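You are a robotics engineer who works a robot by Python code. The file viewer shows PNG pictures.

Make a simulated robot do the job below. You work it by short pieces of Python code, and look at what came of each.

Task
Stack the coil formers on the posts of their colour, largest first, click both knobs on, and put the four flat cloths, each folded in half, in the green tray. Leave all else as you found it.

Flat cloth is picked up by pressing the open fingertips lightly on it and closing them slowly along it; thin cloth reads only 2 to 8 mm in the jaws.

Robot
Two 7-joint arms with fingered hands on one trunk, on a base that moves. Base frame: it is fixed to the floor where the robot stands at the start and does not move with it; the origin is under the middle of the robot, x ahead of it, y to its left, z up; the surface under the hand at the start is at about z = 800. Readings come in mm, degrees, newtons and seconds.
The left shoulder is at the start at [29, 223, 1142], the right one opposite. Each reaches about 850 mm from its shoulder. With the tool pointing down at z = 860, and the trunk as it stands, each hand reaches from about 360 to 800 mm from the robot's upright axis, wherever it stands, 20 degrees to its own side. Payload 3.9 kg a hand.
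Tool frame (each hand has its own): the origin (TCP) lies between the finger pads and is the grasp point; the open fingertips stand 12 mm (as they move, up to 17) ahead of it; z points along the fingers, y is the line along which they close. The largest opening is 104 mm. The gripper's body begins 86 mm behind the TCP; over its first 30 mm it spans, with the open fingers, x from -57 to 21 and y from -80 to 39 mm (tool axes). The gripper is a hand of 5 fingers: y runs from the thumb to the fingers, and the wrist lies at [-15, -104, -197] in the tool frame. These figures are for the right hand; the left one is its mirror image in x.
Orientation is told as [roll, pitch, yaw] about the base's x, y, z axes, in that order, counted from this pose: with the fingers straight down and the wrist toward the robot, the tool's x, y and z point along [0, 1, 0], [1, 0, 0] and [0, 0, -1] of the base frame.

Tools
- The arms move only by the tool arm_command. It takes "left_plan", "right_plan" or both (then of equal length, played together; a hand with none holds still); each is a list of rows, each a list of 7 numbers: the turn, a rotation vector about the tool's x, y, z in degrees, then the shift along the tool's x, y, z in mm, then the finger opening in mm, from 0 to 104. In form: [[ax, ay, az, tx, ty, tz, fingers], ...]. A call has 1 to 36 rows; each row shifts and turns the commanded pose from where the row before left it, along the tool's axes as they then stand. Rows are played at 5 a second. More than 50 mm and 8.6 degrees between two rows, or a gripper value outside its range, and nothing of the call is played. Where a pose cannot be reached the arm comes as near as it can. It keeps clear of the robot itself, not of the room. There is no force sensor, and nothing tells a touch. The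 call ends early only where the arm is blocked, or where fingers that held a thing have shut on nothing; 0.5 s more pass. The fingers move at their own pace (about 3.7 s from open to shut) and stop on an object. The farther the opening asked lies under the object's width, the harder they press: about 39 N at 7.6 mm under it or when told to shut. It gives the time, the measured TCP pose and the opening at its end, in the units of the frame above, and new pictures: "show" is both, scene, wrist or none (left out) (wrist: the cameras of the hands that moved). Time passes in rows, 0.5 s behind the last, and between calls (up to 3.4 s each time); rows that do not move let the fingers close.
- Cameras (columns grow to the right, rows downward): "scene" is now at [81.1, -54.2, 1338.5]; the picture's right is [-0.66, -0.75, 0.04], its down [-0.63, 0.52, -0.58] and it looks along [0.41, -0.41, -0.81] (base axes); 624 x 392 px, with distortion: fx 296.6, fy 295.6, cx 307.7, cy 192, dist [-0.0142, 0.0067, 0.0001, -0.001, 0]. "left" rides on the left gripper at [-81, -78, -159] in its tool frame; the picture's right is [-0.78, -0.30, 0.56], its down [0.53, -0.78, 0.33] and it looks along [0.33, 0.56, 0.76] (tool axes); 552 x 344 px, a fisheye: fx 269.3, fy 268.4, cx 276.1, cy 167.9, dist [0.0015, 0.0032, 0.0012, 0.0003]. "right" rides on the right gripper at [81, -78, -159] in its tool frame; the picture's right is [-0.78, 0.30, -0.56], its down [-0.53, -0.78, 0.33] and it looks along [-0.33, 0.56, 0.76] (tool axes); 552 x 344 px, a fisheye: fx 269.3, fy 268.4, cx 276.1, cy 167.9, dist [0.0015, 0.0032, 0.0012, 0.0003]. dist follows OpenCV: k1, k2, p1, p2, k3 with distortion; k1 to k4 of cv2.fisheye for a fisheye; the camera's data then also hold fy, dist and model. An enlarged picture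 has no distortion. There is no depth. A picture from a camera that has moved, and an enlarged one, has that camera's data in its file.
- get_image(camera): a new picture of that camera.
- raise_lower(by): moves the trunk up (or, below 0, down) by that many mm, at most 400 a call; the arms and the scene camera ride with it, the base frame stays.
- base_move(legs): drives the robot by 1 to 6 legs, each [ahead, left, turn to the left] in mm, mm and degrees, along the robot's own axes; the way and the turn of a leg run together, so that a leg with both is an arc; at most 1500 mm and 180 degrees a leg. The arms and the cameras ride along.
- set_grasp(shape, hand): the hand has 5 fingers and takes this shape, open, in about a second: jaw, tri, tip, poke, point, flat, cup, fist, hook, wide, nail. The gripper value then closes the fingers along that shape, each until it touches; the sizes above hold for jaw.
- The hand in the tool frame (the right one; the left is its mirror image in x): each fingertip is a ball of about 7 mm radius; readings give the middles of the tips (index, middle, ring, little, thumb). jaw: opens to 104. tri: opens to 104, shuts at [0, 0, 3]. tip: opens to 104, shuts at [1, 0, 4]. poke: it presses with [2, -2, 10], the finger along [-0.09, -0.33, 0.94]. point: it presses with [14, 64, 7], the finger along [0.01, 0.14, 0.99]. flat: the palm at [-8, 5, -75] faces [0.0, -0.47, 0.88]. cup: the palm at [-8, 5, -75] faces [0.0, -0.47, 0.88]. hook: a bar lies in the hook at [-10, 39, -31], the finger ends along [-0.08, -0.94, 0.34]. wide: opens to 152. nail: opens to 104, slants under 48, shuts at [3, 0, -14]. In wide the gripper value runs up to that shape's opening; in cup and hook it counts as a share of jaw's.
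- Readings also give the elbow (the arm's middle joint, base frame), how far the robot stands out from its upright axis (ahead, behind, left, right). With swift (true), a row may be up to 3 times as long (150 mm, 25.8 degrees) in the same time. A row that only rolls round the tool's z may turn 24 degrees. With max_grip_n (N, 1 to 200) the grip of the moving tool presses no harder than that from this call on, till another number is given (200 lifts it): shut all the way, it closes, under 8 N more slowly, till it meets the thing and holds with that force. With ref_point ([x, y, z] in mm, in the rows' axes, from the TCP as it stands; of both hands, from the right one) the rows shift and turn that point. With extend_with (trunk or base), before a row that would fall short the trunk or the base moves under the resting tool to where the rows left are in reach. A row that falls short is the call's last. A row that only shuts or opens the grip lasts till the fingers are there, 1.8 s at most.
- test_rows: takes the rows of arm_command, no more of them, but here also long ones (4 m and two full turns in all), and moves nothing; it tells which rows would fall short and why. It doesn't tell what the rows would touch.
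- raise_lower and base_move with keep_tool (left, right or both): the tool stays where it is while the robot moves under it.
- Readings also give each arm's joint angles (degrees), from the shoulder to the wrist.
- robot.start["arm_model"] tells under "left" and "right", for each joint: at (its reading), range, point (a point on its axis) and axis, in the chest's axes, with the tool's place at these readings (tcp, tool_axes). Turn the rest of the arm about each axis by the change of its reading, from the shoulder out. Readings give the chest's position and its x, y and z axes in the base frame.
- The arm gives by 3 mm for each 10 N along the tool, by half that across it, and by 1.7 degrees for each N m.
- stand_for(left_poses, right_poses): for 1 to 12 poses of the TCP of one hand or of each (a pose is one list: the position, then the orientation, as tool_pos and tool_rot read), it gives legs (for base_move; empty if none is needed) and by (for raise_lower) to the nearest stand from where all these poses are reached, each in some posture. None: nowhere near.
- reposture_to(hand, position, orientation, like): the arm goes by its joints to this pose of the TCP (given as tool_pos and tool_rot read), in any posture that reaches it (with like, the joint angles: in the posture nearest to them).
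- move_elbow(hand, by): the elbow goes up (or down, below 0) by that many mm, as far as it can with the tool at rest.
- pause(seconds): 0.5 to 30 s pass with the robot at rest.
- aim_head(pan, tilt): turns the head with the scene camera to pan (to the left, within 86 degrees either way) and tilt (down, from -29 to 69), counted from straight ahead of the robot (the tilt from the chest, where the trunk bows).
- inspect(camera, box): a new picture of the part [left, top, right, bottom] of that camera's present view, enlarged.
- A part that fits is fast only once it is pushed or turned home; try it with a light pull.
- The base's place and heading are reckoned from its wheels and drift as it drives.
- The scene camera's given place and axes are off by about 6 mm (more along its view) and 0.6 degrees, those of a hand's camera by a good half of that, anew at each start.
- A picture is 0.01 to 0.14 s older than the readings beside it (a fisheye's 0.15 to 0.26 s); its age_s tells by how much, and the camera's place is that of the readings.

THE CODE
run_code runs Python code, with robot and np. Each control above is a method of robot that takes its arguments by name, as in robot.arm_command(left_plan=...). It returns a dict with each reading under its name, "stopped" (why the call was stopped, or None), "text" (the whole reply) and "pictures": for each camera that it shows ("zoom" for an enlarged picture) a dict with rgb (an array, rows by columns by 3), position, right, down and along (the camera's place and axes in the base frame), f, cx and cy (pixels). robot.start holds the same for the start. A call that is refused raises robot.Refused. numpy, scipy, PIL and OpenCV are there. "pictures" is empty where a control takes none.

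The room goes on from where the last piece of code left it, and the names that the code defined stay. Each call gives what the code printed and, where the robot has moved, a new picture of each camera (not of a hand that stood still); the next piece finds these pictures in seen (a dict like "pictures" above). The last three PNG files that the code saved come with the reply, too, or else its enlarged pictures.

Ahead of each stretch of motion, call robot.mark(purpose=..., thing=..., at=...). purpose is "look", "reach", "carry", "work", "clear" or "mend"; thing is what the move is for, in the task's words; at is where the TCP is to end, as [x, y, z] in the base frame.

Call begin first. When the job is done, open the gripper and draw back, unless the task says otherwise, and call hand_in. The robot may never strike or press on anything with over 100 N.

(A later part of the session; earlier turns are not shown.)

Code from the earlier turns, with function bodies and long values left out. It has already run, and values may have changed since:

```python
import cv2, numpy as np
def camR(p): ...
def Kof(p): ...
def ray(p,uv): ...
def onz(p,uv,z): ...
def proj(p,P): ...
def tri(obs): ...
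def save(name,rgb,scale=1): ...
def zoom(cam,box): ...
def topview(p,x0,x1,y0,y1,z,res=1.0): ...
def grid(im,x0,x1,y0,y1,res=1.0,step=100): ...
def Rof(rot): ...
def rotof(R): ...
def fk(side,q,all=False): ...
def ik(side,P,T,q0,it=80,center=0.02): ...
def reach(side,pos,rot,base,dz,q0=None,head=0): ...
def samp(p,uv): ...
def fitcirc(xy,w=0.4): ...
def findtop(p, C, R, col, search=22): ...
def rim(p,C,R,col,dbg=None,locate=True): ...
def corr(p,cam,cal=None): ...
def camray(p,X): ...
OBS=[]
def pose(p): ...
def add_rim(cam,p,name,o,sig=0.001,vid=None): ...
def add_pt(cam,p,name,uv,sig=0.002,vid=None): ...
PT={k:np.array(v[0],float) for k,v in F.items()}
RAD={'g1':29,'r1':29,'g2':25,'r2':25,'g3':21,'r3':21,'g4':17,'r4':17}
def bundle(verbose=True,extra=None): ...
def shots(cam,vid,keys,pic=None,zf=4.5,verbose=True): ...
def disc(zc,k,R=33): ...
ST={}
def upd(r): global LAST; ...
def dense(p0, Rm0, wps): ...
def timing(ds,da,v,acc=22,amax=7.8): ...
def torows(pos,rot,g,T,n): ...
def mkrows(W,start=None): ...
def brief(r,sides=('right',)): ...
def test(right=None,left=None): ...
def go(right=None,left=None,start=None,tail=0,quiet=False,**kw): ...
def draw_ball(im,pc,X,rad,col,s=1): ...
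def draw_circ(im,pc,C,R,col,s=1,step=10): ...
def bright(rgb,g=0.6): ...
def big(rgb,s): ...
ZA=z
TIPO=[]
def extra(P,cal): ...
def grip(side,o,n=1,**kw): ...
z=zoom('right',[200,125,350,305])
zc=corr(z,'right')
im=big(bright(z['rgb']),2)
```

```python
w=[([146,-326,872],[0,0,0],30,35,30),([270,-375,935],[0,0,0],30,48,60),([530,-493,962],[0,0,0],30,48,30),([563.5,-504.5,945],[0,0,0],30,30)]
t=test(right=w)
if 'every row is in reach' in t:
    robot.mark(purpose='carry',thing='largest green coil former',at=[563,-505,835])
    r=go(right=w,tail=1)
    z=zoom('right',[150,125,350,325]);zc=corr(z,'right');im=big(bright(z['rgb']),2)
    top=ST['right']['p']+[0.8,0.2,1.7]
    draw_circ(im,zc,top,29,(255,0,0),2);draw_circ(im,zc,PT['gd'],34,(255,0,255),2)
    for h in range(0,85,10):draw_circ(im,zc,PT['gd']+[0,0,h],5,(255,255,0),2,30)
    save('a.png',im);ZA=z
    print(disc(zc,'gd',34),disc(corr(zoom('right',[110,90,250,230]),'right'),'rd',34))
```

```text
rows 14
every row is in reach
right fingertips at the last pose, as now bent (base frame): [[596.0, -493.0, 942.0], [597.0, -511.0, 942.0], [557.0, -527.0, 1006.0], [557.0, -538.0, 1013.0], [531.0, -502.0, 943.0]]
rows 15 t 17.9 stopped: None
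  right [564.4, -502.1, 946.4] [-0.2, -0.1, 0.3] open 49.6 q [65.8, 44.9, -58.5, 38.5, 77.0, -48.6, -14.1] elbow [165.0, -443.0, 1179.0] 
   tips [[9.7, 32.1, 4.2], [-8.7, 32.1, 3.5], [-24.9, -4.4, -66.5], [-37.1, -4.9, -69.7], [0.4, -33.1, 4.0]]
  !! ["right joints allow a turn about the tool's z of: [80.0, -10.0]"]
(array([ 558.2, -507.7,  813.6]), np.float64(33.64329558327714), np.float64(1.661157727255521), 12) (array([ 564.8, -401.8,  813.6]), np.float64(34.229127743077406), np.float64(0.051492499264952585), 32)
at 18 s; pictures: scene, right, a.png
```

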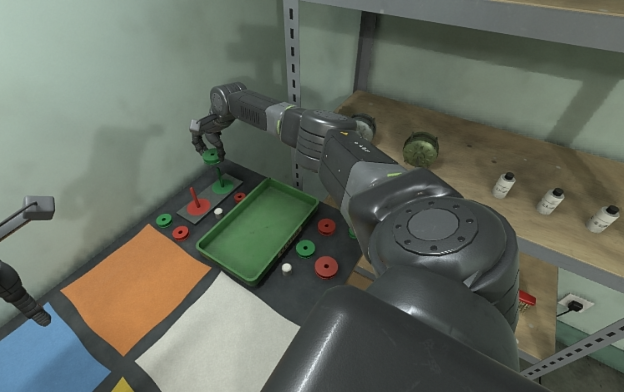

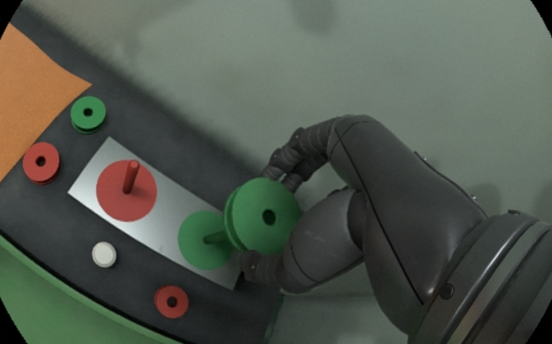

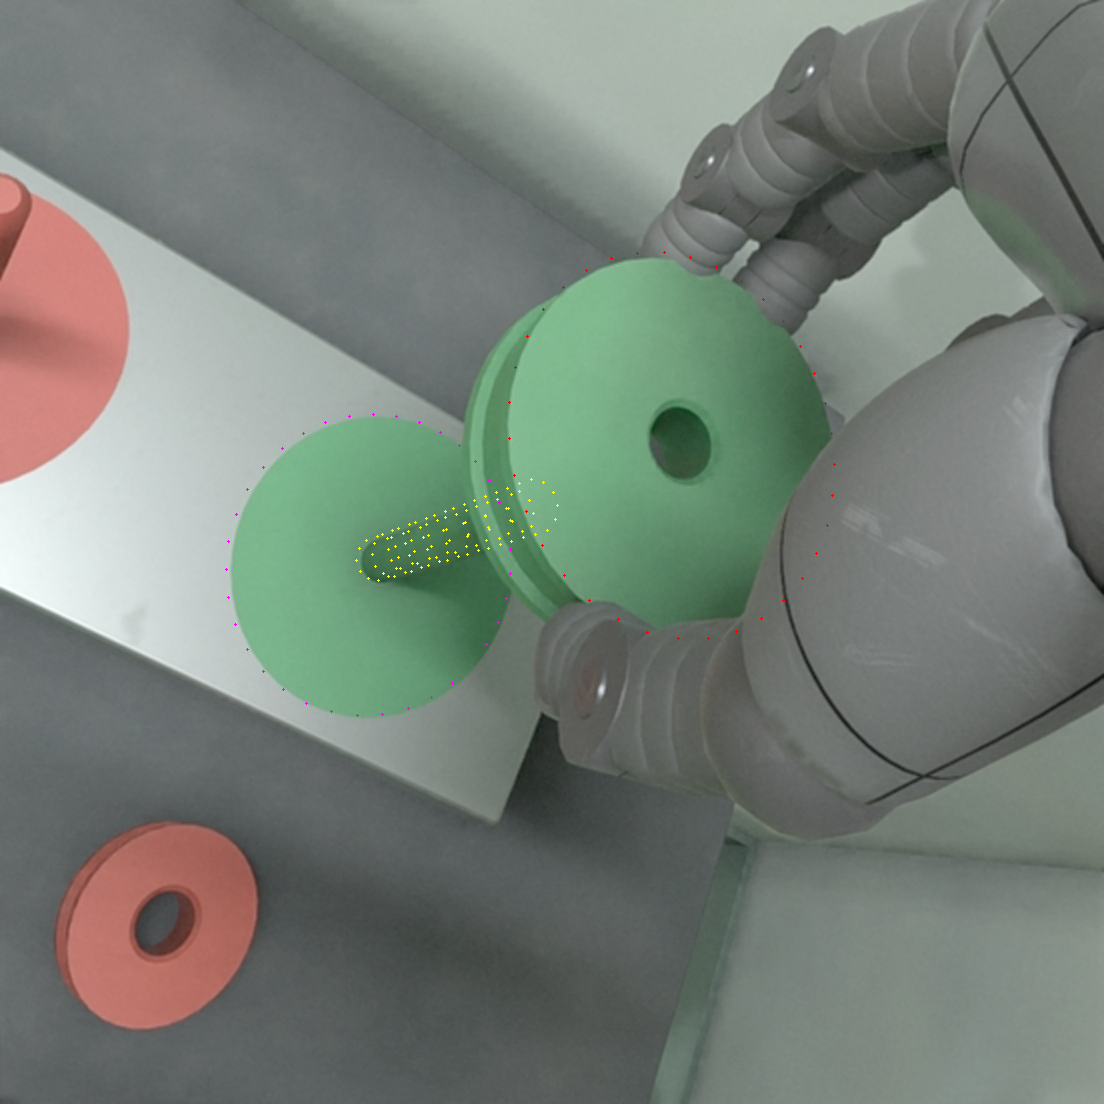

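```python
print(LAST['chest position'],LAST['chest axes'],LAST['trunk travel left (down, up)'])
CMD={s:(ST[s]['p'].copy(),ST[s]['R'].copy()) for s in ST}
def rim2(p,C,R,col,hole=False,thr=18):
    # edge by colour saturation, for flat painted discs or partly hidden rims
    C=np.array(C,float)
    for it in range(2):
        E=[]
        for a in np.radians(np.arange(0,360,4)):
            u=np.array([np.cos(a),np.sin(a),0]);rs=np.arange(R-3,R+3,0.05)
            v=samp(p,proj(p,C+rs[:,None]*u))
            if np.isnan(v).any():continue
            s=(v[:,0]-v[:,1] if col=='r' else v[:,1]-v[:,0])
            if s[:10].mean()<thr or s[-10:].mean()>0.5*s[:10].mean():continue
            g=cv2.GaussianBlur(np.gradient(s).reshape(-1,1),(1,9),0).ravel();E.append(C[:2]+rs[np.argmin(g)]*u[:2])
        E=np.array(E)
        if len(E)<15:return None
        x,res=fitcirc(E,0.2);C[:2]=x[:2]
    return C,x[2],np.median(np.abs(res)),int((np.abs(res)<0.5).sum())
for k,z in(('gd',ZA),('rd',zoom('right',[80,140,180,240]))):
    zc=corr(z,'right');o=rim2(zc,PT[k],34,k[0]);print(k,o)
    OBS.append(dict(cam='right',p=pose(z),d=camray(zc,o[0]),n=k,rad=None,sig=0.001,vid='R4'))
shots('right','R4',['g3','r3','r4'])
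bundle(extra=extra)
for yaw in(0,-15,-25,-35):
    print(yaw);test(right=[([563.5,-504.5,915],[0,0,yaw],30,20),([563.5,-504.5,832],[0,0,yaw],30,20)])
    b=reach('right',[563.5,-504.5,832],[0,0,yaw],(0,0),0,q0=ST['right']['q']);print(b)
```

```text
[-98.6, -2.5, 1269.5] [[1.0, -0.0016, -0.0027], [0.0016, 1.0, 0.0021], [0.0027, -0.0021, 1.0]] [-384.0, 7.0]
gd (array([ 563.9, -505.9,  813.6]), np.float64(33.92022630025212), np.float64(0.0742104195178861), 72)
rd (array([ 564.6, -401.9,  813.6]), np.float64(33.97211868644317), np.float64(0.028204822712428523), 86)
g3 right [ 610.9 -311.7  817.6] d [ 0.9 -0.3  0. ] R 21.0 res 0.05 n 72
r3 right [ 533.7 -305.3  817.6] d [ 0.5 -0.1  0. ] R 21.0 res 0.05 n 70
r4 right [ 484.2 -498.3  817.6] d [-0.4 -0.9  0. ] R 17.0 res 0.05 n 72
g1 [ 144.4 -325.1  817.9] [0.9 0.9 1.6]
r1 [ 137.2 -426.7  817.9] [0.9 1.  1.6]
g2 [ 211.3 -445.9  817.9] [1.  0.9 1.6]
r2 [ 200.6 -540.8  817.9] [1.  1.1 1.6]
g3 [ 610.3 -311.9  817.9] [1.4 0.9 1.6]
r3 [ 533.4 -305.6  817.9] [1.3 0.9 1.6]
g4 [ 124.8 -566.6  817.9] [1.  1.2 1.6]
r4 [ 484.4 -497.8  817.9] [1.2 1.  1.6]
rtop [ 563.  -401.1  893.9] [2.9 1.4 2.4]
gtop [ 562.  -504.3  893.8] [3.  2.  2.4]
orange_c [ 647.8 -283.3  803.6] [2.2 1.3 2.3]
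plate_c [ 603.2 -349.8  813.1] [1.8 1.3 1.8]
plate_c2 [ 525.  -349.   813.1] [1.5 1.2 1.8]
knob_far [ 492.8 -415.   825.3] [2.6 1.4 2.8]
knob_near [ 217.6 -368.3  825.3] [1.1 1.1 2.8]
rd [ 564.4 -401.8  814. ] [1.3 0.9 1.7]
gd [ 563.8 -505.4  814. ] [1.4 1.1 1.9]
{'scene': [-2.9, 2.16, -3.18, -0.12, -0.26, -0.01], 'right': [2.63, 1.19, 5.53, 0.29, 0.13, -0.49], 'left': [-1.36, -0.75, -1.02, 0.05, -0.07, -0.1]} scale 0.9971021915397926 cost 15.446931207848802 462
0
rows 7
right hand would fall short: row 6, 7 (row 6: the arm is stretched; short by 16.0 mm and 0.0 degrees; the last pose is in reach with the trunk moved by -150.0 mm; with extend_with the robot looks for a place from which the rows are in reach)
right fingertips at the last pose, as now bent (base frame): [[595.0, -495.0, 828.0], [595.0, -513.0, 828.0], [559.0, -529.0, 898.0], [558.0, -541.0, 902.0], [530.0, -504.0, 829.0]]
(np.float64(-22.482169512127918), array([ 63. ,  28.2, -53. ,   4.1,  92. , -38.1, -44.5]), array([ 207.6, -364.6, 1146.1]))
-15
rows 7
every row is in reach
right fingertips at the last pose, as now bent (base frame): [[597.0, -504.0, 828.0], [592.0, -521.0, 828.0], [553.0, -527.0, 898.0], [549.0, -539.0, 902.0], [531.0, -496.0, 829.0]]
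(np.float64(5.264346829075821), array([ 62.6,  27.6, -47.2,   7.3,  67.8, -33.1, -15.1]), array([ 208.2, -362.6, 1145.1]))
-25
rows 9
every row is in reach
right fingertips at the last pose, as now bent (base frame): [[596.0, -510.0, 828.0], [588.0, -526.0, 828.0], [549.0, -525.0, 898.0], [543.0, -536.0, 902.0], [533.0, -490.0, 829.0]]
(np.float64(15.516054436747453), array([ 60.8,  30.7, -60. ,  17.5,  59.8, -34.1,  14.7]), array([ 196.5, -376.6, 1137. ]))
-35
rows 10
every row is in reach
right fingertips at the last pose, as now bent (base frame): [[595.0, -515.0, 828.0], [584.0, -530.0, 828.0], [546.0, -522.0, 898.0], [538.0, -532.0, 902.0], [536.0, -485.0, 829.0]]
(np.float64(17.096570194549187), array([ 61.2,  30. , -62.9,  19.1,  49.5, -37.3,  34.6]), array([ 199. , -372.2, 1136.8]))
at 18 s; pictures: scene, 140_zoom.png, 141_zoom.png, 142_zoom.png
```

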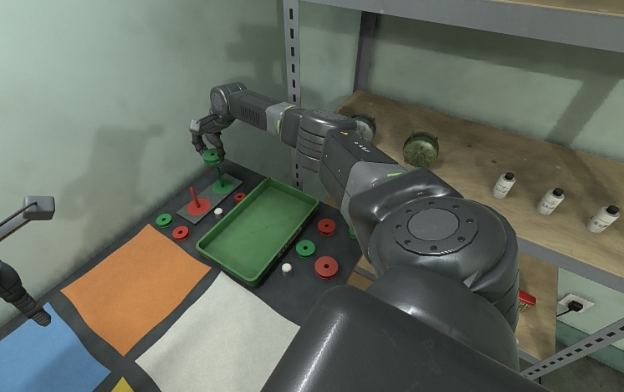

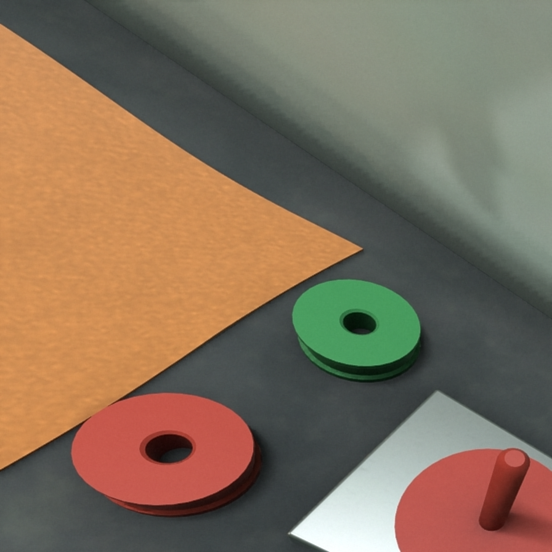

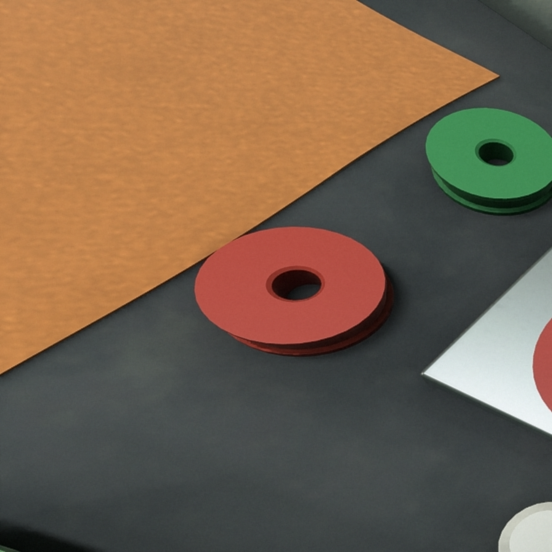

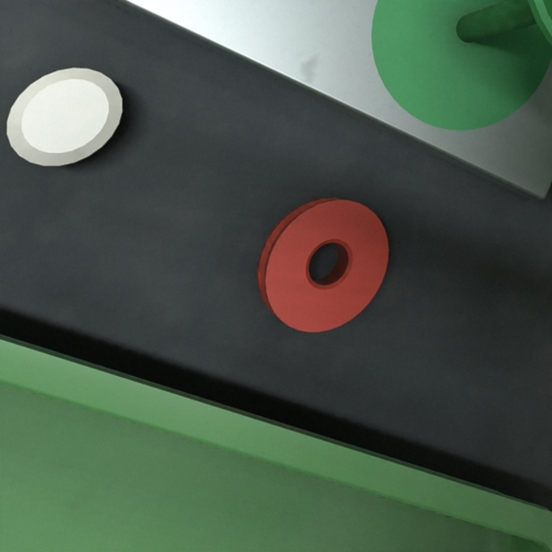

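```python
robot.mark(purpose='carry',thing='largest green coil former',at=[564,-505,835])
r=upd(robot.base_move(legs=[[55,0,0]],keep_tool='right'));brief(r);print(r['robot x, y, heading'],r['chest position'])
CH=np.array(r['chest position']);CA=np.array(r['chest axes']).T
def look_posts(vid=None,keys=('gd','rd')):
    p=robot.get_image(camera='right')['pictures']['right'];pc=corr(p,'right');out={}
    for k in keys:
        uv=proj(pc,PT[k]);hw=48
        z=zoom('right',[max(uv[0]-hw,0),max(uv[1]-hw,0),min(uv[0]+hw,552),min(uv[1]+hw,344)]);zc=corr(z,'right');o=rim2(zc,PT[k],34,k[0]);print(k,o);out[k]=o
        if vid and o:OBS.append(dict(cam='right',p=pose(z),d=camray(zc,o[0]),n=k,rad=None,sig=0.001,vid=vid))
    return out
o=look_posts();shots('right',None,['g3','r3','r4']);shots('scene',None,['r1','g2','r2','g3','r3','g4','r4'])
def held(R,col,show=True,ztop=1.7):
    z=zoom('right',[205,150,335,280]);zc=corr(z,'right')
    C=ST['right']['p']+[0,0,ztop]
    o=rim2(zc,C,R,col);h=None
    # hole
    im=big(bright(z['rgb']),1.5)
    if o: draw_circ(im,zc,o[0],R,(255,255,0),1.5);draw_circ(im,zc,o[0],6.5,(255,255,0),1.5,20);draw_circ(im,zc,o[0]-[0,0,16],R,(255,0,255),1.5)
    if show:save('held.png',im)
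    return z,zc,o
z,zc,o=held(29,'g');print(o,o[0]-ST['right']['p'])
```

```text
t 20.1 stopped: None
  right [562.4, -501.2, 946.0] [-0.2, 0.0, 0.4] open 49.6 q [57.5, 58.0, -58.3, 61.6, 74.2, -47.8, -1.0] elbow [155.0, -492.0, 1178.0] 
   tips [[9.7, 32.1, 4.2], [-8.7, 32.1, 3.5], [-24.9, -4.4, -66.5], [-37.1, -4.9, -69.7], [0.4, -33.1, 4.0]]
[-19.8, -3.4, -0.2] [-46.5, -3.3, 1269.5]
gd (array([ 564.8, -506.3,  814. ]), np.float64(33.704911655464365), np.float64(0.011638110678447333), 69)
rd (array([ 565.4, -403. ,  814. ]), np.float64(33.69165070161847), np.float64(0.018590378504597993), 85)
g3 right [ 611.1 -313.6  817.9] d [ 0.8 -1.6  0. ] R 20.8 res 0.06 n 72
r3 right [ 534.6 -307.2  817.9] d [ 1.2 -1.6  0. ] R 20.9 res 0.05 n 69
r4 right [ 485.6 -498.6  817.9] d [ 1.3 -0.7  0. ] R 16.9 res 0.01 n 72
r1 scene [ 137.  -427.9  817.9] d [-0.2 -1.2  0. ] R 28.9 res 0.16 n 60
g2 scene [ 211.2 -446.9  817.9] d [-0.1 -1.   0. ] R 24.9 res 0.17 n 71
r2 scene [ 200.6 -541.6  817.9] d [ 0.  -0.9  0. ] R 24.9 res 0.18 n 70
g3 scene [ 610.6 -312.7  817.9] d [ 0.3 -0.8  0. ] R 20.9 res 0.18 n 69
r3 scene [ 533.6 -306.5  817.9] d [ 0.2 -0.9  0. ] R 21.0 res 0.15 n 69
g4 rejected None
r4 scene [ 484.7 -498.6  817.9] d [ 0.3 -0.8  0. ] R 16.9 res 0.18 n 70
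(array([ 563.4, -500.5,  947.7]), np.float64(27.61732958336007), np.float64(0.4499610042031392), 29) [1.  0.7 1.7]
at 20 s; pictures: scene, left, held.png
```

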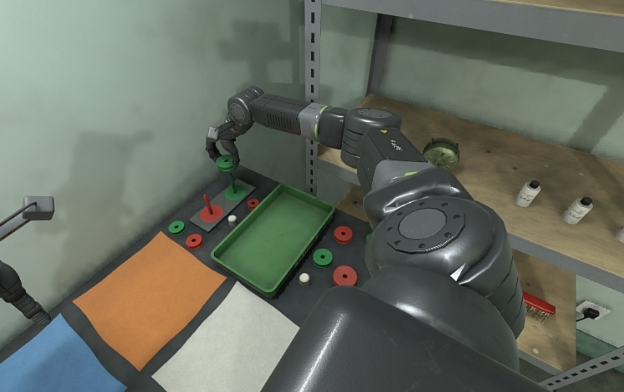

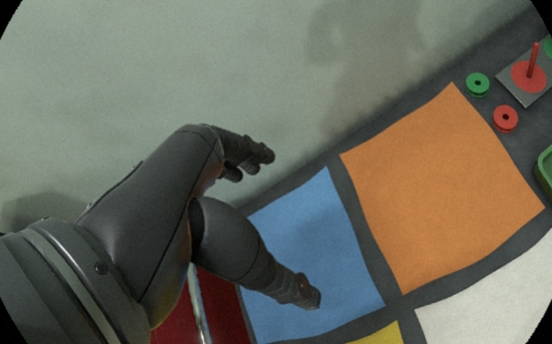

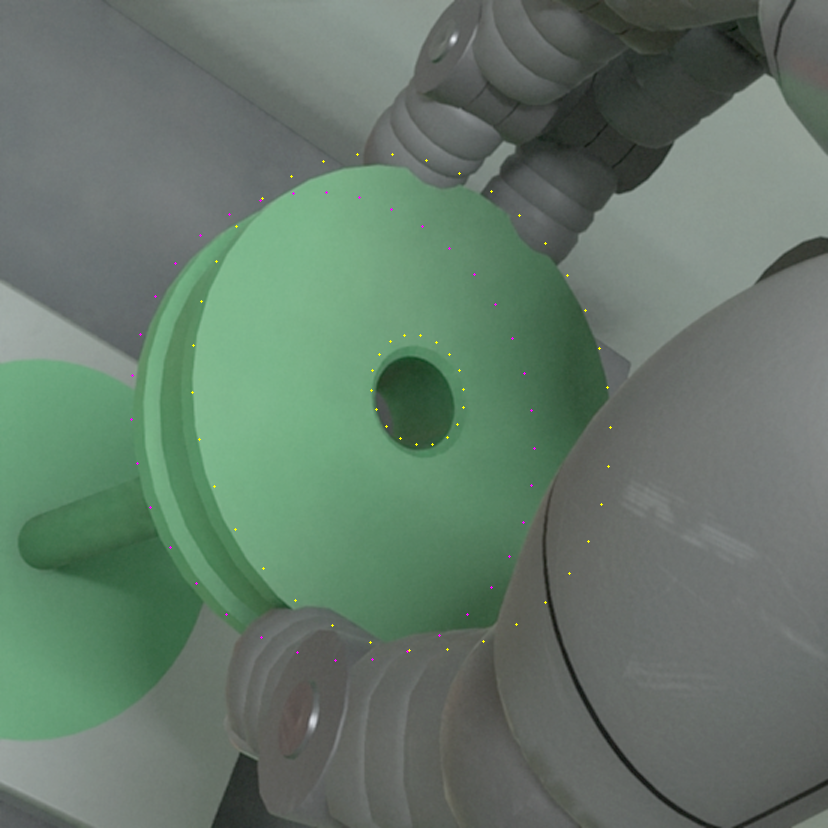

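```python
for k in PT:PT[k]=PT[k]+[0.4,-0.9,0]
def hole(zc,C,col):
    # centre of the bore (dark) on the plane 1 mm under the top face
    C=findtop(zc,np.array(C,float),0,col,search=14) if False else np.array(C,float)
    for it in range(3):
        E=[]
        for a in np.radians(np.arange(0,360,6)):
            u=np.array([np.cos(a),np.sin(a),0]);rs=np.arange(2.0,9.5,0.05)
            v=samp(zc,proj(zc,C+rs[:,None]*u));s=v[:,0] if col=='r' else v[:,1]
            g=cv2.GaussianBlur(np.gradient(s).reshape(-1,1),(1,9),0).ravel()
            E.append(C[:2]+rs[np.argmax(g)]*u[:2])
        x,res=fitcirc(np.array(E),0.2);C[:2]=x[:2]
    return C,x[2],np.median(np.abs(res))
def held(R,col,ztop=1.7):
    z=zoom('right',[205,150,335,280]);zc=corr(z,'right')
    h=hole(zc,ST['right']['p']+[0,0,ztop-1],col);C=h[0]+[0,0,1]
    im=big(bright(z['rgb']),1.5)
    draw_circ(im,zc,C,R,(255,255,0),1.5);draw_circ(im,zc,h[0],h[1],(255,255,0),1.5,20);draw_circ(im,zc,C-[0,0,16],R,(255,0,255),1.5)
    save('held.png',im);off=ST['right']['R'].T@(C-ST['right']['p'])
    print('hole',h,'top centre in tool',off);return off
off=held(29,'g')
# rows start from the commanded pose: track it
CMD={s:(ST[s]['p'].copy(),ST[s]['R'].copy()) for s in ST}
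def go(right=None,left=None,tail=0,quiet=False,**kw):
    W={s:w for s,w in(('right',right),('left',left)) if w}
    start={s:(CMD[s][0],CMD[s][1]) for s in W};rows=mkrows(W,start)
    for k in rows: rows[k]+= [[0]*6+[rows[k][-1][6]]]*tail
    n=len(list(rows.values())[0]);assert n<=36,n
    r=upd(robot.arm_command(**rows,**kw))
    for s,w in W.items():
        P=np.array(w[-1][0],float);Rm=Rof(w[-1][1]) if np.ndim(w[-1][1])==1 else w[-1][1]
        CMD[s]=(P,Rm)
        if r['stopped'] or np.linalg.norm(P-ST[s]['p'])>12: CMD[s]=(ST[s]['p'].copy(),ST[s]['R'].copy());print('CMD reset',s)
        if not quiet:print(s,'err',ST[s]['p']-P,end=' ')
    if not quiet:print('rows',n,end=' ');brief(r,list(W))
    return r
def sync(s,rot=False): CMD[s]=(ST[s]['p'].copy(),ST[s]['R'].copy() if rot else CMD[s][1])
def ok(right=None,left=None):
    W={s:w for s,w in(('right',right),('left',left)) if w};rows=mkrows(W,{s:CMD[s] for s in W})
    t=robot.test_rows(**rows)
    if 'every row is in reach' not in t:print(t['text']);return False
    return True
GP=np.array([564.8,-506.3]);RP=np.array([565.3,-402.9])
o=(Rof([0,0,0])@off)[:2];print(o)
r=go(right=[([*(GP-o),915],[0,0,0],30,14)],tail=1)
o2=look_posts()
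z=zoom('right',[150,125,350,325]);save('a.png',big(bright(z['rgb']),1.5))
save('b.png',zoom('scene',[190,135,260,215])['rgb'],1.5)
```

```text
hole (array([ 562.2, -501.2,  946.7]), np.float64(5.534766381270097), np.float64(0.032667239618636934)) top centre in tool [ 0.  -0.2 -1.7]
[-0.2  0. ]
right err [1.  0.  0.2] rows 4 t 21.7 stopped: None
  right [566.0, -506.3, 915.2] [-0.1, 0.0, 0.0] open 49.6 q [55.5, 55.1, -57.9, 56.1, 75.2, -44.7, -4.4] elbow [163.0, -483.0, 1165.0] 
   tips [[9.7, 32.1, 4.2], [-8.7, 32.1, 3.5], [-24.9, -4.4, -66.5], [-37.1, -4.9, -69.7], [0.4, -33.1, 4.0]]
  !! ["right joints allow a turn about the tool's z of: [100.0, -30.0]"]
gd (array([ 565.4, -506. ,  814. ]), np.float64(33.75336399898729), np.float64(0.017001885860210564), 64)
rd (array([ 566. , -402.5,  814. ]), np.float64(33.70862576573259), np.float64(0.009266195921973974), 84)
at 22 s; pictures: scene, right, held.png, a.png, b.png
```

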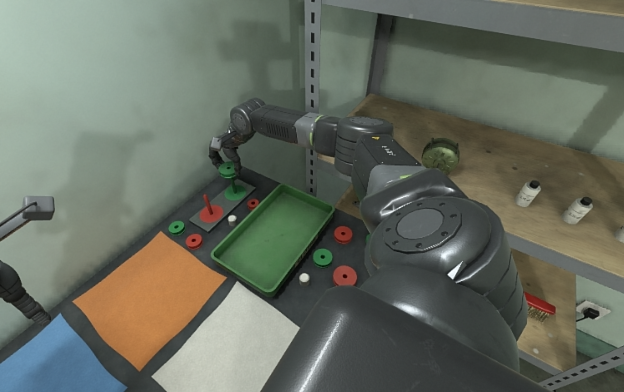

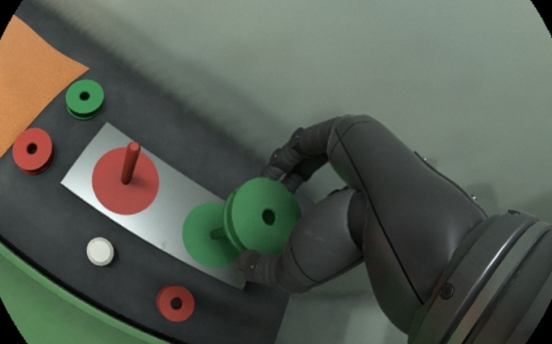

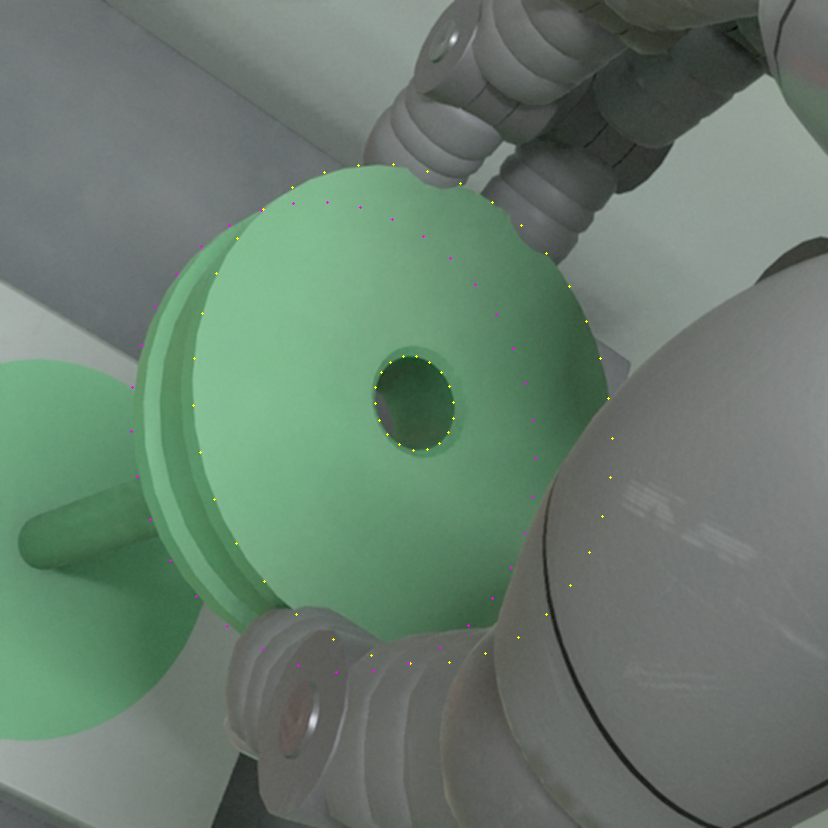

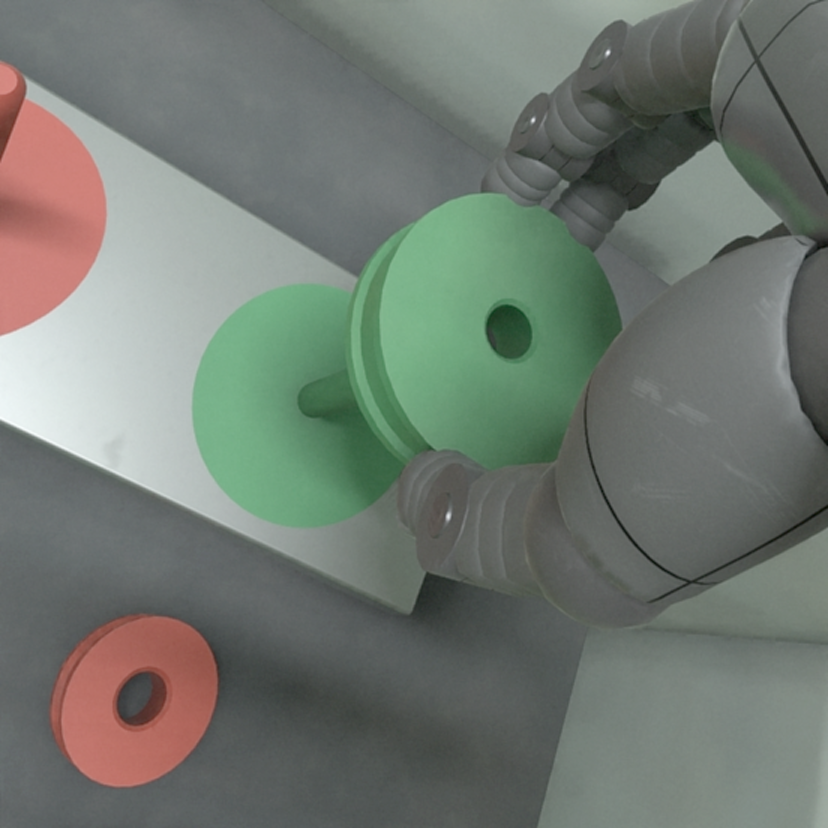

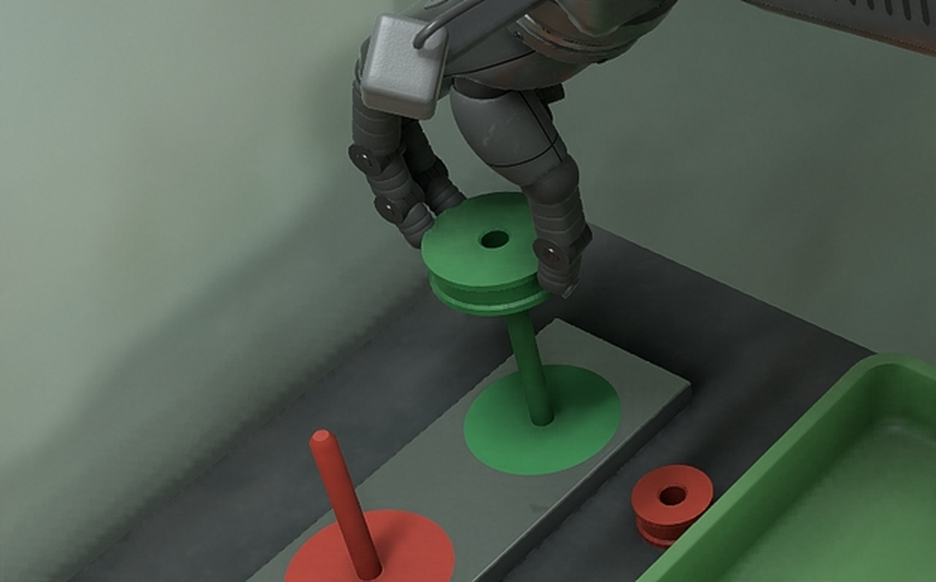

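```python
r=go(right=[([564.6,-506.2,893],[0,0,0],30,7),([564.6,-506.2,850],[0,0,0],30,14)],tail=1)
z=zoom('right',[190,125,390,325]);save('a.png',big(bright(z['rgb']),1.5))
save('b.png',zoom('scene',[190,145,260,215])['rgb'],1.5)
```

```text
right err [0.6 0.2 0.4] rows 8 t 23.4 stopped: None
  right [565.2, -506.0, 850.4] [0.0, 0.0, 0.0] open 49.4 q [51.0, 49.2, -56.4, 46.3, 78.0, -38.2, -12.1] elbow [174.0, -461.0, 1136.0] 
   tips [[9.7, 32.1, 4.2], [-8.7, 32.1, 3.5], [-24.9, -4.4, -66.5], [-37.1, -4.9, -69.7], [0.4, -33.1, 4.0]]
  !! ["right joints allow a turn about the tool's z of: [0.0, -20.0]"]
at 23 s; pictures: scene, right, a.png, b.png
```

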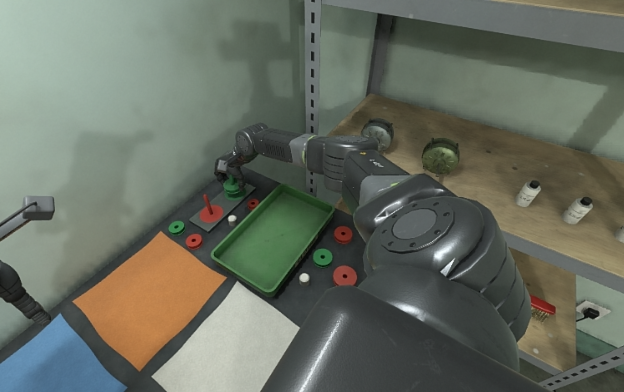

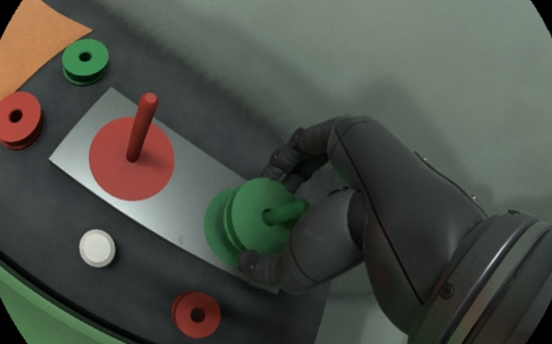

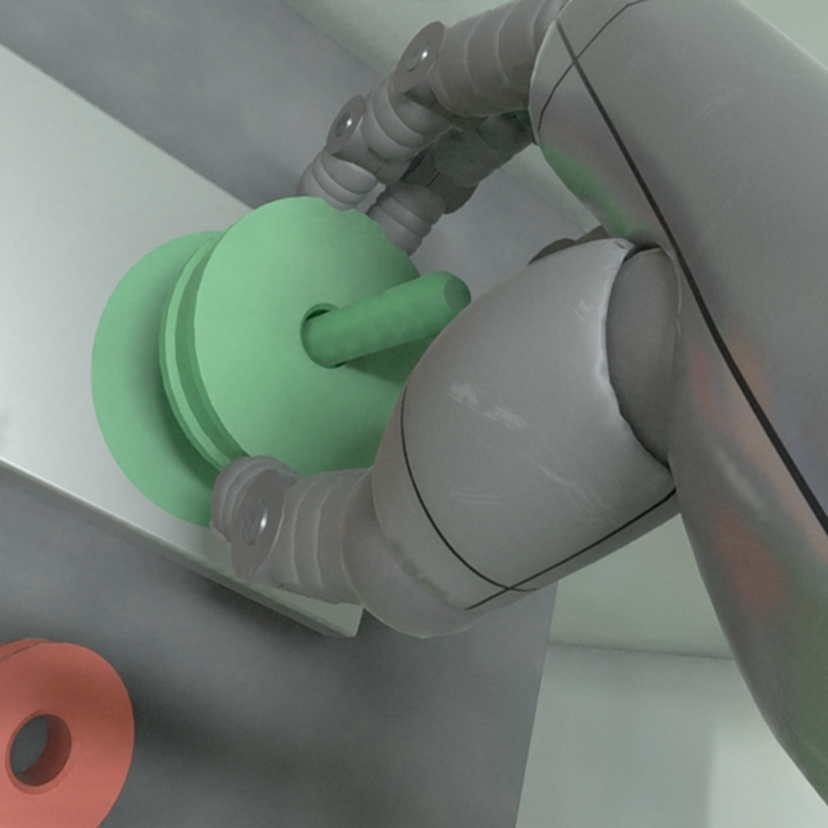

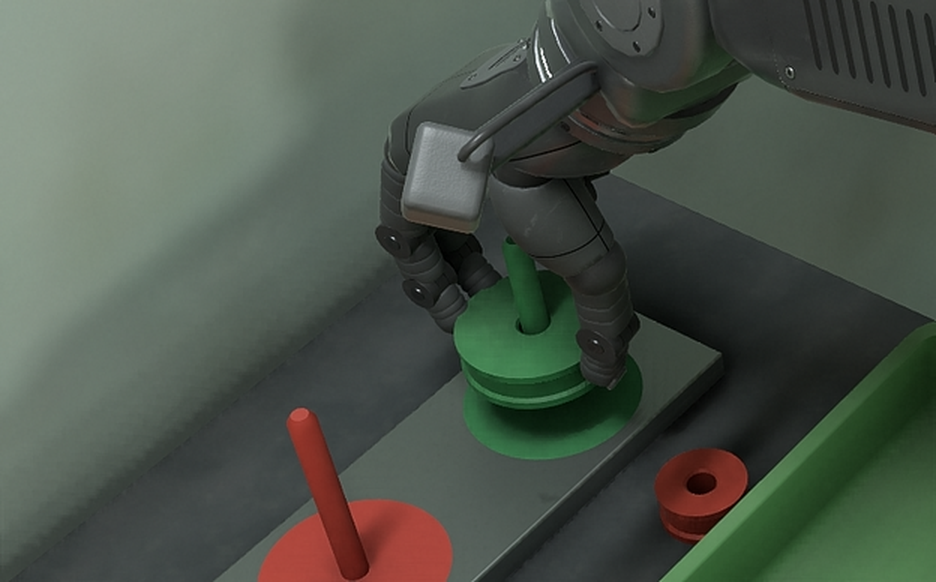

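```python
r=go(right=[([564.8,-506.2,831],[0,0,0],30,10)])
robot.mark(purpose='clear',thing='largest green coil former',at=[565,-506,930])
r=grip('right',74)
Pk=PT['r1']
w=[([564.8,-506.2,945],[0,0,0],74,35,28),([270,-440,925],[0,0,18],74,48,60),([Pk[0],Pk[1],885],[0,0,30],74,40,25),([Pk[0],Pk[1],850],[0,0,30],74,25)]
if ok(right=w):
    robot.mark(purpose='reach',thing='largest red coil former',at=[Pk[0],Pk[1],816])
    r=go(right=w,tail=1)
    o=shots('right',None,['r1','g2','r2','g4'])
    save('b.png',zoom('scene',[170,165,274,245])['rgb'],1.5)
```

```text
right err [ 0.8 -0.4  0. ] rows 3 t 24.4 stopped: None
  right [565.6, -506.6, 831.0] [-0.1, 0.1, 0.0] open 49.1 q [50.3, 46.5, -55.4, 41.3, 79.7, -36.7, -16.4] elbow [181.0, -450.0, 1127.0] 
   tips [[10.1, 30.9, 4.6], [-8.7, 32.1, 3.5], [-24.9, -4.4, -66.5], [-37.1, -4.9, -69.7], [-1.3, -33.9, 3.4]]
  !! ["right joints allow a turn about the tool's z of: [0.0, 0.0]"]
t 26.1 stopped: None
  right [565.8, -506.1, 831.2] [-0.1, 0.0, 0.0] open 73.5 q [50.2, 46.6, -55.4, 41.7, 79.5, -36.6, -16.0] elbow [180.0, -450.0, 1127.0] 
   tips [[8.5, 42.6, 3.4], [-9.1, 43.9, 3.4], [-25.3, -6.9, -54.8], [-36.8, -7.9, -61.3], [-0.3, -45.2, 3.7]]
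  !! ["right joints allow a turn about the tool's z of: [0.0, 0.0]"]
right err [ 0.6 -0.5 -0.4] rows 17 t 30.6 stopped: None
  right [138.2, -428.1, 849.6] [-0.3, -0.3, 30.1] open 73.5 q [31.9, 105.9, -102.5, 119.4, 69.0, 12.8, -10.9] elbow [-50.0, -544.0, 1328.0] 
   tips [[8.5, 42.6, 3.4], [-9.1, 43.9, 3.4], [-25.3, -6.9, -54.8], [-36.2, -8.5, -61.3], [-0.3, -45.2, 3.7]]
  !! ["right joints allow a turn about the tool's z of: [0.0, 0.0]"]
r1 rejected None
g2 rejected (array([ 209. , -446. ,  817.9]), np.float64(24.775821399307173), np.float64(0.06958888220593451), 38)
r2 right [ 198.6 -540.3  817.9] d [-2.4  1.4  0. ] R 24.8 res 0.06 n 47
at 31 s; pictures: scene, right, b.png
```

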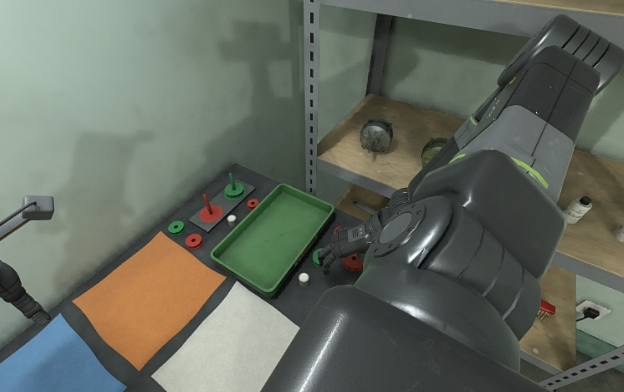

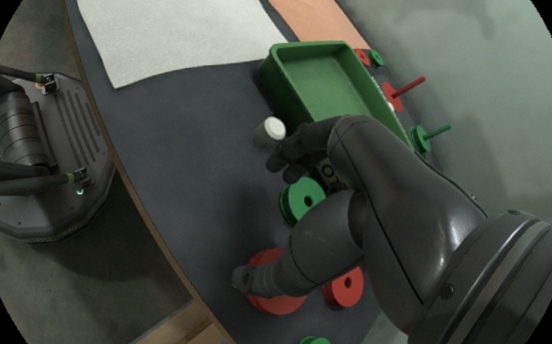

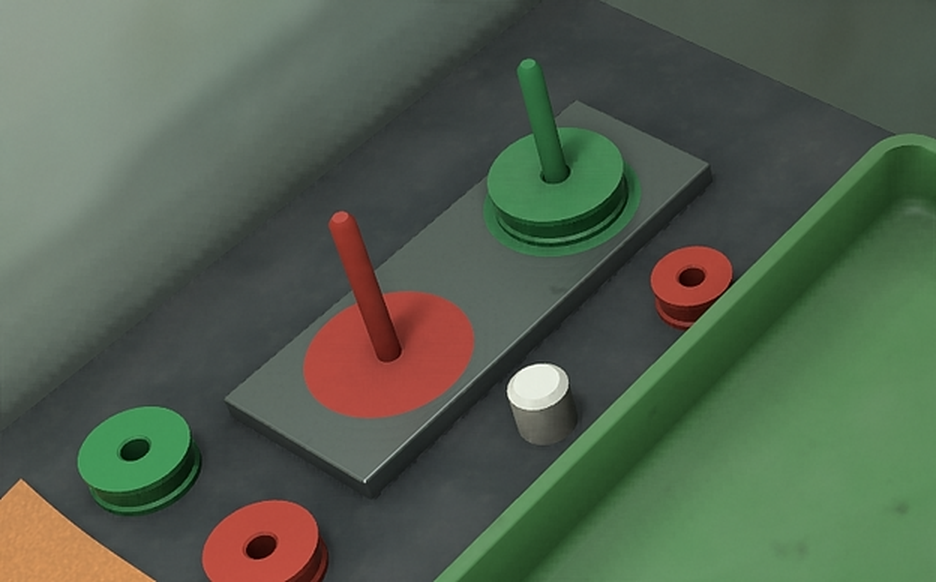

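```python
z=zoom('right',[190,160,380,344]);zc=corr(z,'right');im=big(bright(z['rgb']),1.7)
for k in('r1','g2','r2','g4'):draw_circ(im,zc,PT[k],RAD[k],(255,255,0),1.7)
save('a.png',im);ZA=z
z=zoom('scene',[285,210,389,300]);zc=corr(z,'scene');im=big(bright(z['rgb']),1.7)
for k in('r1','g2','r2','g4'):draw_circ(im,zc,PT[k],RAD[k],(255,255,0),1.7)
save('b.png',im)
print(LAST['text'])
```

```text
t: 30.6
left_tool_pos: [483.8, -11.5, 1058.2]
left_tool_rot: [0.1, 0.0, 0.0]
left_opening: 103.7
left_shape: jaw
left_fingertips: [[-5.7, 58.3, 2.9], [10.6, 58.6, 3.9], [27.0, 60.1, -0.3], [42.8, 57.4, -19.4], [-0.2, -58.8, 1.8]]
left_joint angles: [55.8, 5.5, -50.0, 97.7, 18.4, -105.3, 52.8]
left_elbow: [269.0, 238.0, 1096.0]
right_tool_pos: [138.2, -428.1, 849.6]
right_tool_rot: [-0.3, -0.3, 30.1]
right_opening: 73.5
right_shape: tri
right_fingertips: [[8.5, 42.6, 3.4], [-9.1, 43.9, 3.4], [-25.3, -6.9, -54.8], [-36.2, -8.5, -61.3], [-0.3, -45.2, 3.7]]
right_joint angles: [31.9, 105.9, -102.5, 119.4, 69.0, 12.8, -10.9]
right_elbow: [-50.0, -544.0, 1328.0]
right joints allow a turn about the tool's z of: [0.0, 0.0]
trunk travel left (down, up): [-384.0, 8.0]
robot x, y, heading: [-19.7, -3.4, -0.2]
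stands out: [580.0, 310.0, 300.0, 610.0]
chest position: [-49.0, -3.3, 1269.1]
chest axes: [[1.0, -0.0002, -0.0006], [0.0002, 1.0, 0.0022], [0.0006, -0.0022, 1.0]]
head pan, tilt: [-58.1, 45.0]
at 31 s; pictures: a.png, b.png
```

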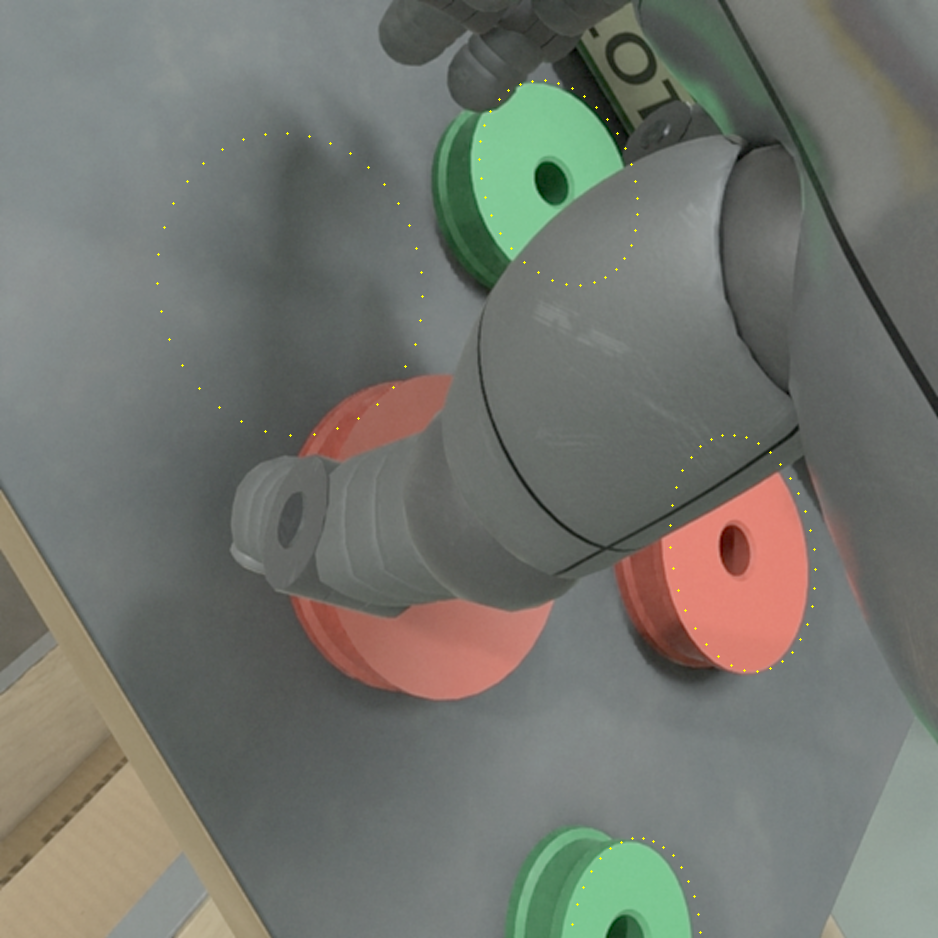

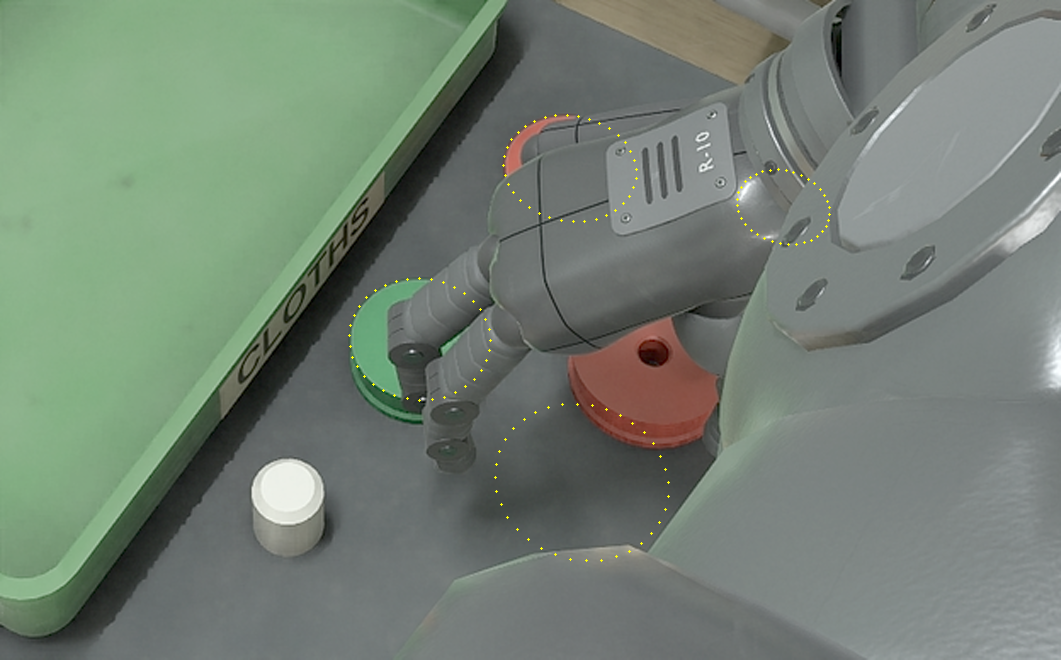

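```python
C=onz(zc,(654/1.7,351/1.7),817);print(C)
h=hole(zc,C,'r');print(h, rim2(zc,h[0]+[0,0,.9],29,'r'))
print(rim2(corr(ZA,'right'),h[0]+[0,0,.9],29,'r'))
PT['r1']=np.array([*h[0][:2],817.9])
for k in('g2','r2','g4','knob_near'):
    d=PT[k]-PT['r1'];print(k,np.linalg.norm(d[:2]),np.degrees(np.arctan2(d[1],d[0])))
for yaw in(-30,-15,0,15,30):
    print(yaw,reach('right',[*PT['r1'][:2],816],[0,0,yaw],(0,0),0,q0=ST['right']['q']), ok(right=[([*PT['r1'][:2],845],[0,0,yaw],74,20),([*PT['r1'][:2],816],[0,0,yaw],74,20)]))
```

```text
[ 138.7 -486.3  817. ]
(array([ 138.9, -485.6,  817. ]), np.float64(5.501231991632853), np.float64(0.09968865927995685)) None
(array([ 137.4, -484.6,  817.9]), np.float64(28.8308619687833), np.float64(0.03965380334393842), 27)
g2 82.46788800012007 28.066581686730785
r2 83.65122881484741 -42.079136061076724
g4 83.07910228368586 -99.49165146995989
knob_near 140.66226262454833 55.81770483194562
-30 (np.float64(14.020091049926549), array([  9.1,  97.5, -88.6, 121.7, 150. ,  47.2, -36.5]), array([ -10.3, -552. , 1292.6])) True
-15 (np.float64(26.060775029942278), array([  9.3,  99.3, -90. , 117.9, 133.8,  38.4, -34.2]), array([ -12.4, -551.1, 1302.3])) True
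0 (np.float64(30.45874209288789), array([ 12.4, 100.3, -92.7, 113.5, 113.5,  30. , -27.2]), array([ -16.4, -550.5, 1307.8])) True
15 (np.float64(35.21060440419269), array([ 12.8, 100.7, -91.6, 108.8,  85.9,  24.6, -12.1]), array([ -16.7, -550.2, 1309.6])) True
30 (np.float64(40.00899740433444), array([  7.5, 100.4, -84.7, 104. ,  55. ,  24.4,   7.3]), array([ -10.4, -550.4, 1308.9])) True
at 31 s; pictures: scene
```

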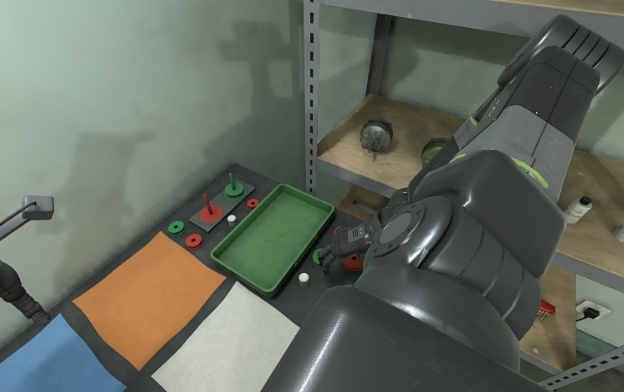

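```python
Pk=PT['r1']
robot.mark(purpose='reach',thing='largest red coil former',at=[Pk[0],Pk[1],816])
r=go(right=[([Pk[0],Pk[1],847],[0,0,-6],74,20)],tail=1)
def check(k,show=True):
    p=robot.get_image(camera='right')['pictures']['right'];uv=proj(corr(p,'right'),PT[k]);hw=70
    z=zoom('right',[uv[0]-hw,max(uv[1]-hw,0),uv[0]+hw,min(uv[1]+hw,344)]);zc=corr(z,'right')
    C=findtop(zc,PT[k],RAD[k],k[0],search=20);h=hole(zc,C-[0,0,1],k[0]);o=rim2(zc,h[0]+[0,0,1],RAD[k],k[0])
    print(k,'hole',h,'rim',o,'d',h[0][:2]-PT[k][:2])
    im=big(bright(z['rgb']),1.3);draw_circ(im,zc,h[0]+[0,0,1],RAD[k],(255,255,0),1.3)
    for i in(0,1,4):
        T=ST['right']['p']+ST['right']['R']@ST['right']['tips'][i];draw_circ(im,zc,[T[0],T[1],810],7,(0,255,255),1.3,20)
    if show:save('chk.png',im)
    return h[0][:2] if (abs(h[1]-5.5)<0.6 and h[2]<0.3) else None
c=check('r1')
```

```text
right err [ 0.3 -0.3 -1.3] rows 7 t 32.3 stopped: None
  right [139.2, -485.9, 845.7] [0.0, -0.3, -5.9] open 73.5 q [32.8, 106.4, -107.3, 120.1, 126.0, 26.6, -38.3] elbow [-54.0, -543.0, 1329.0] 
   tips [[8.5, 42.6, 3.4], [-9.1, 43.9, 3.4], [-25.3, -6.9, -54.8], [-36.2, -8.5, -61.3], [-0.3, -45.2, 3.7]]
  !! ["right joints allow a turn about the tool's z of: [30.0, -10.0]"]
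r1 hole (array([ 137.6, -486.2,  816.9]), np.float64(5.482267076361826), np.float64(0.020324684846725116)) rim (array([ 137.6, -486.2,  817.9]), np.float64(28.875967237438555), np.float64(0.03273275197876657), 59) d [-1.3 -0.6]
at 32 s; pictures: scene, right, chk.png
```

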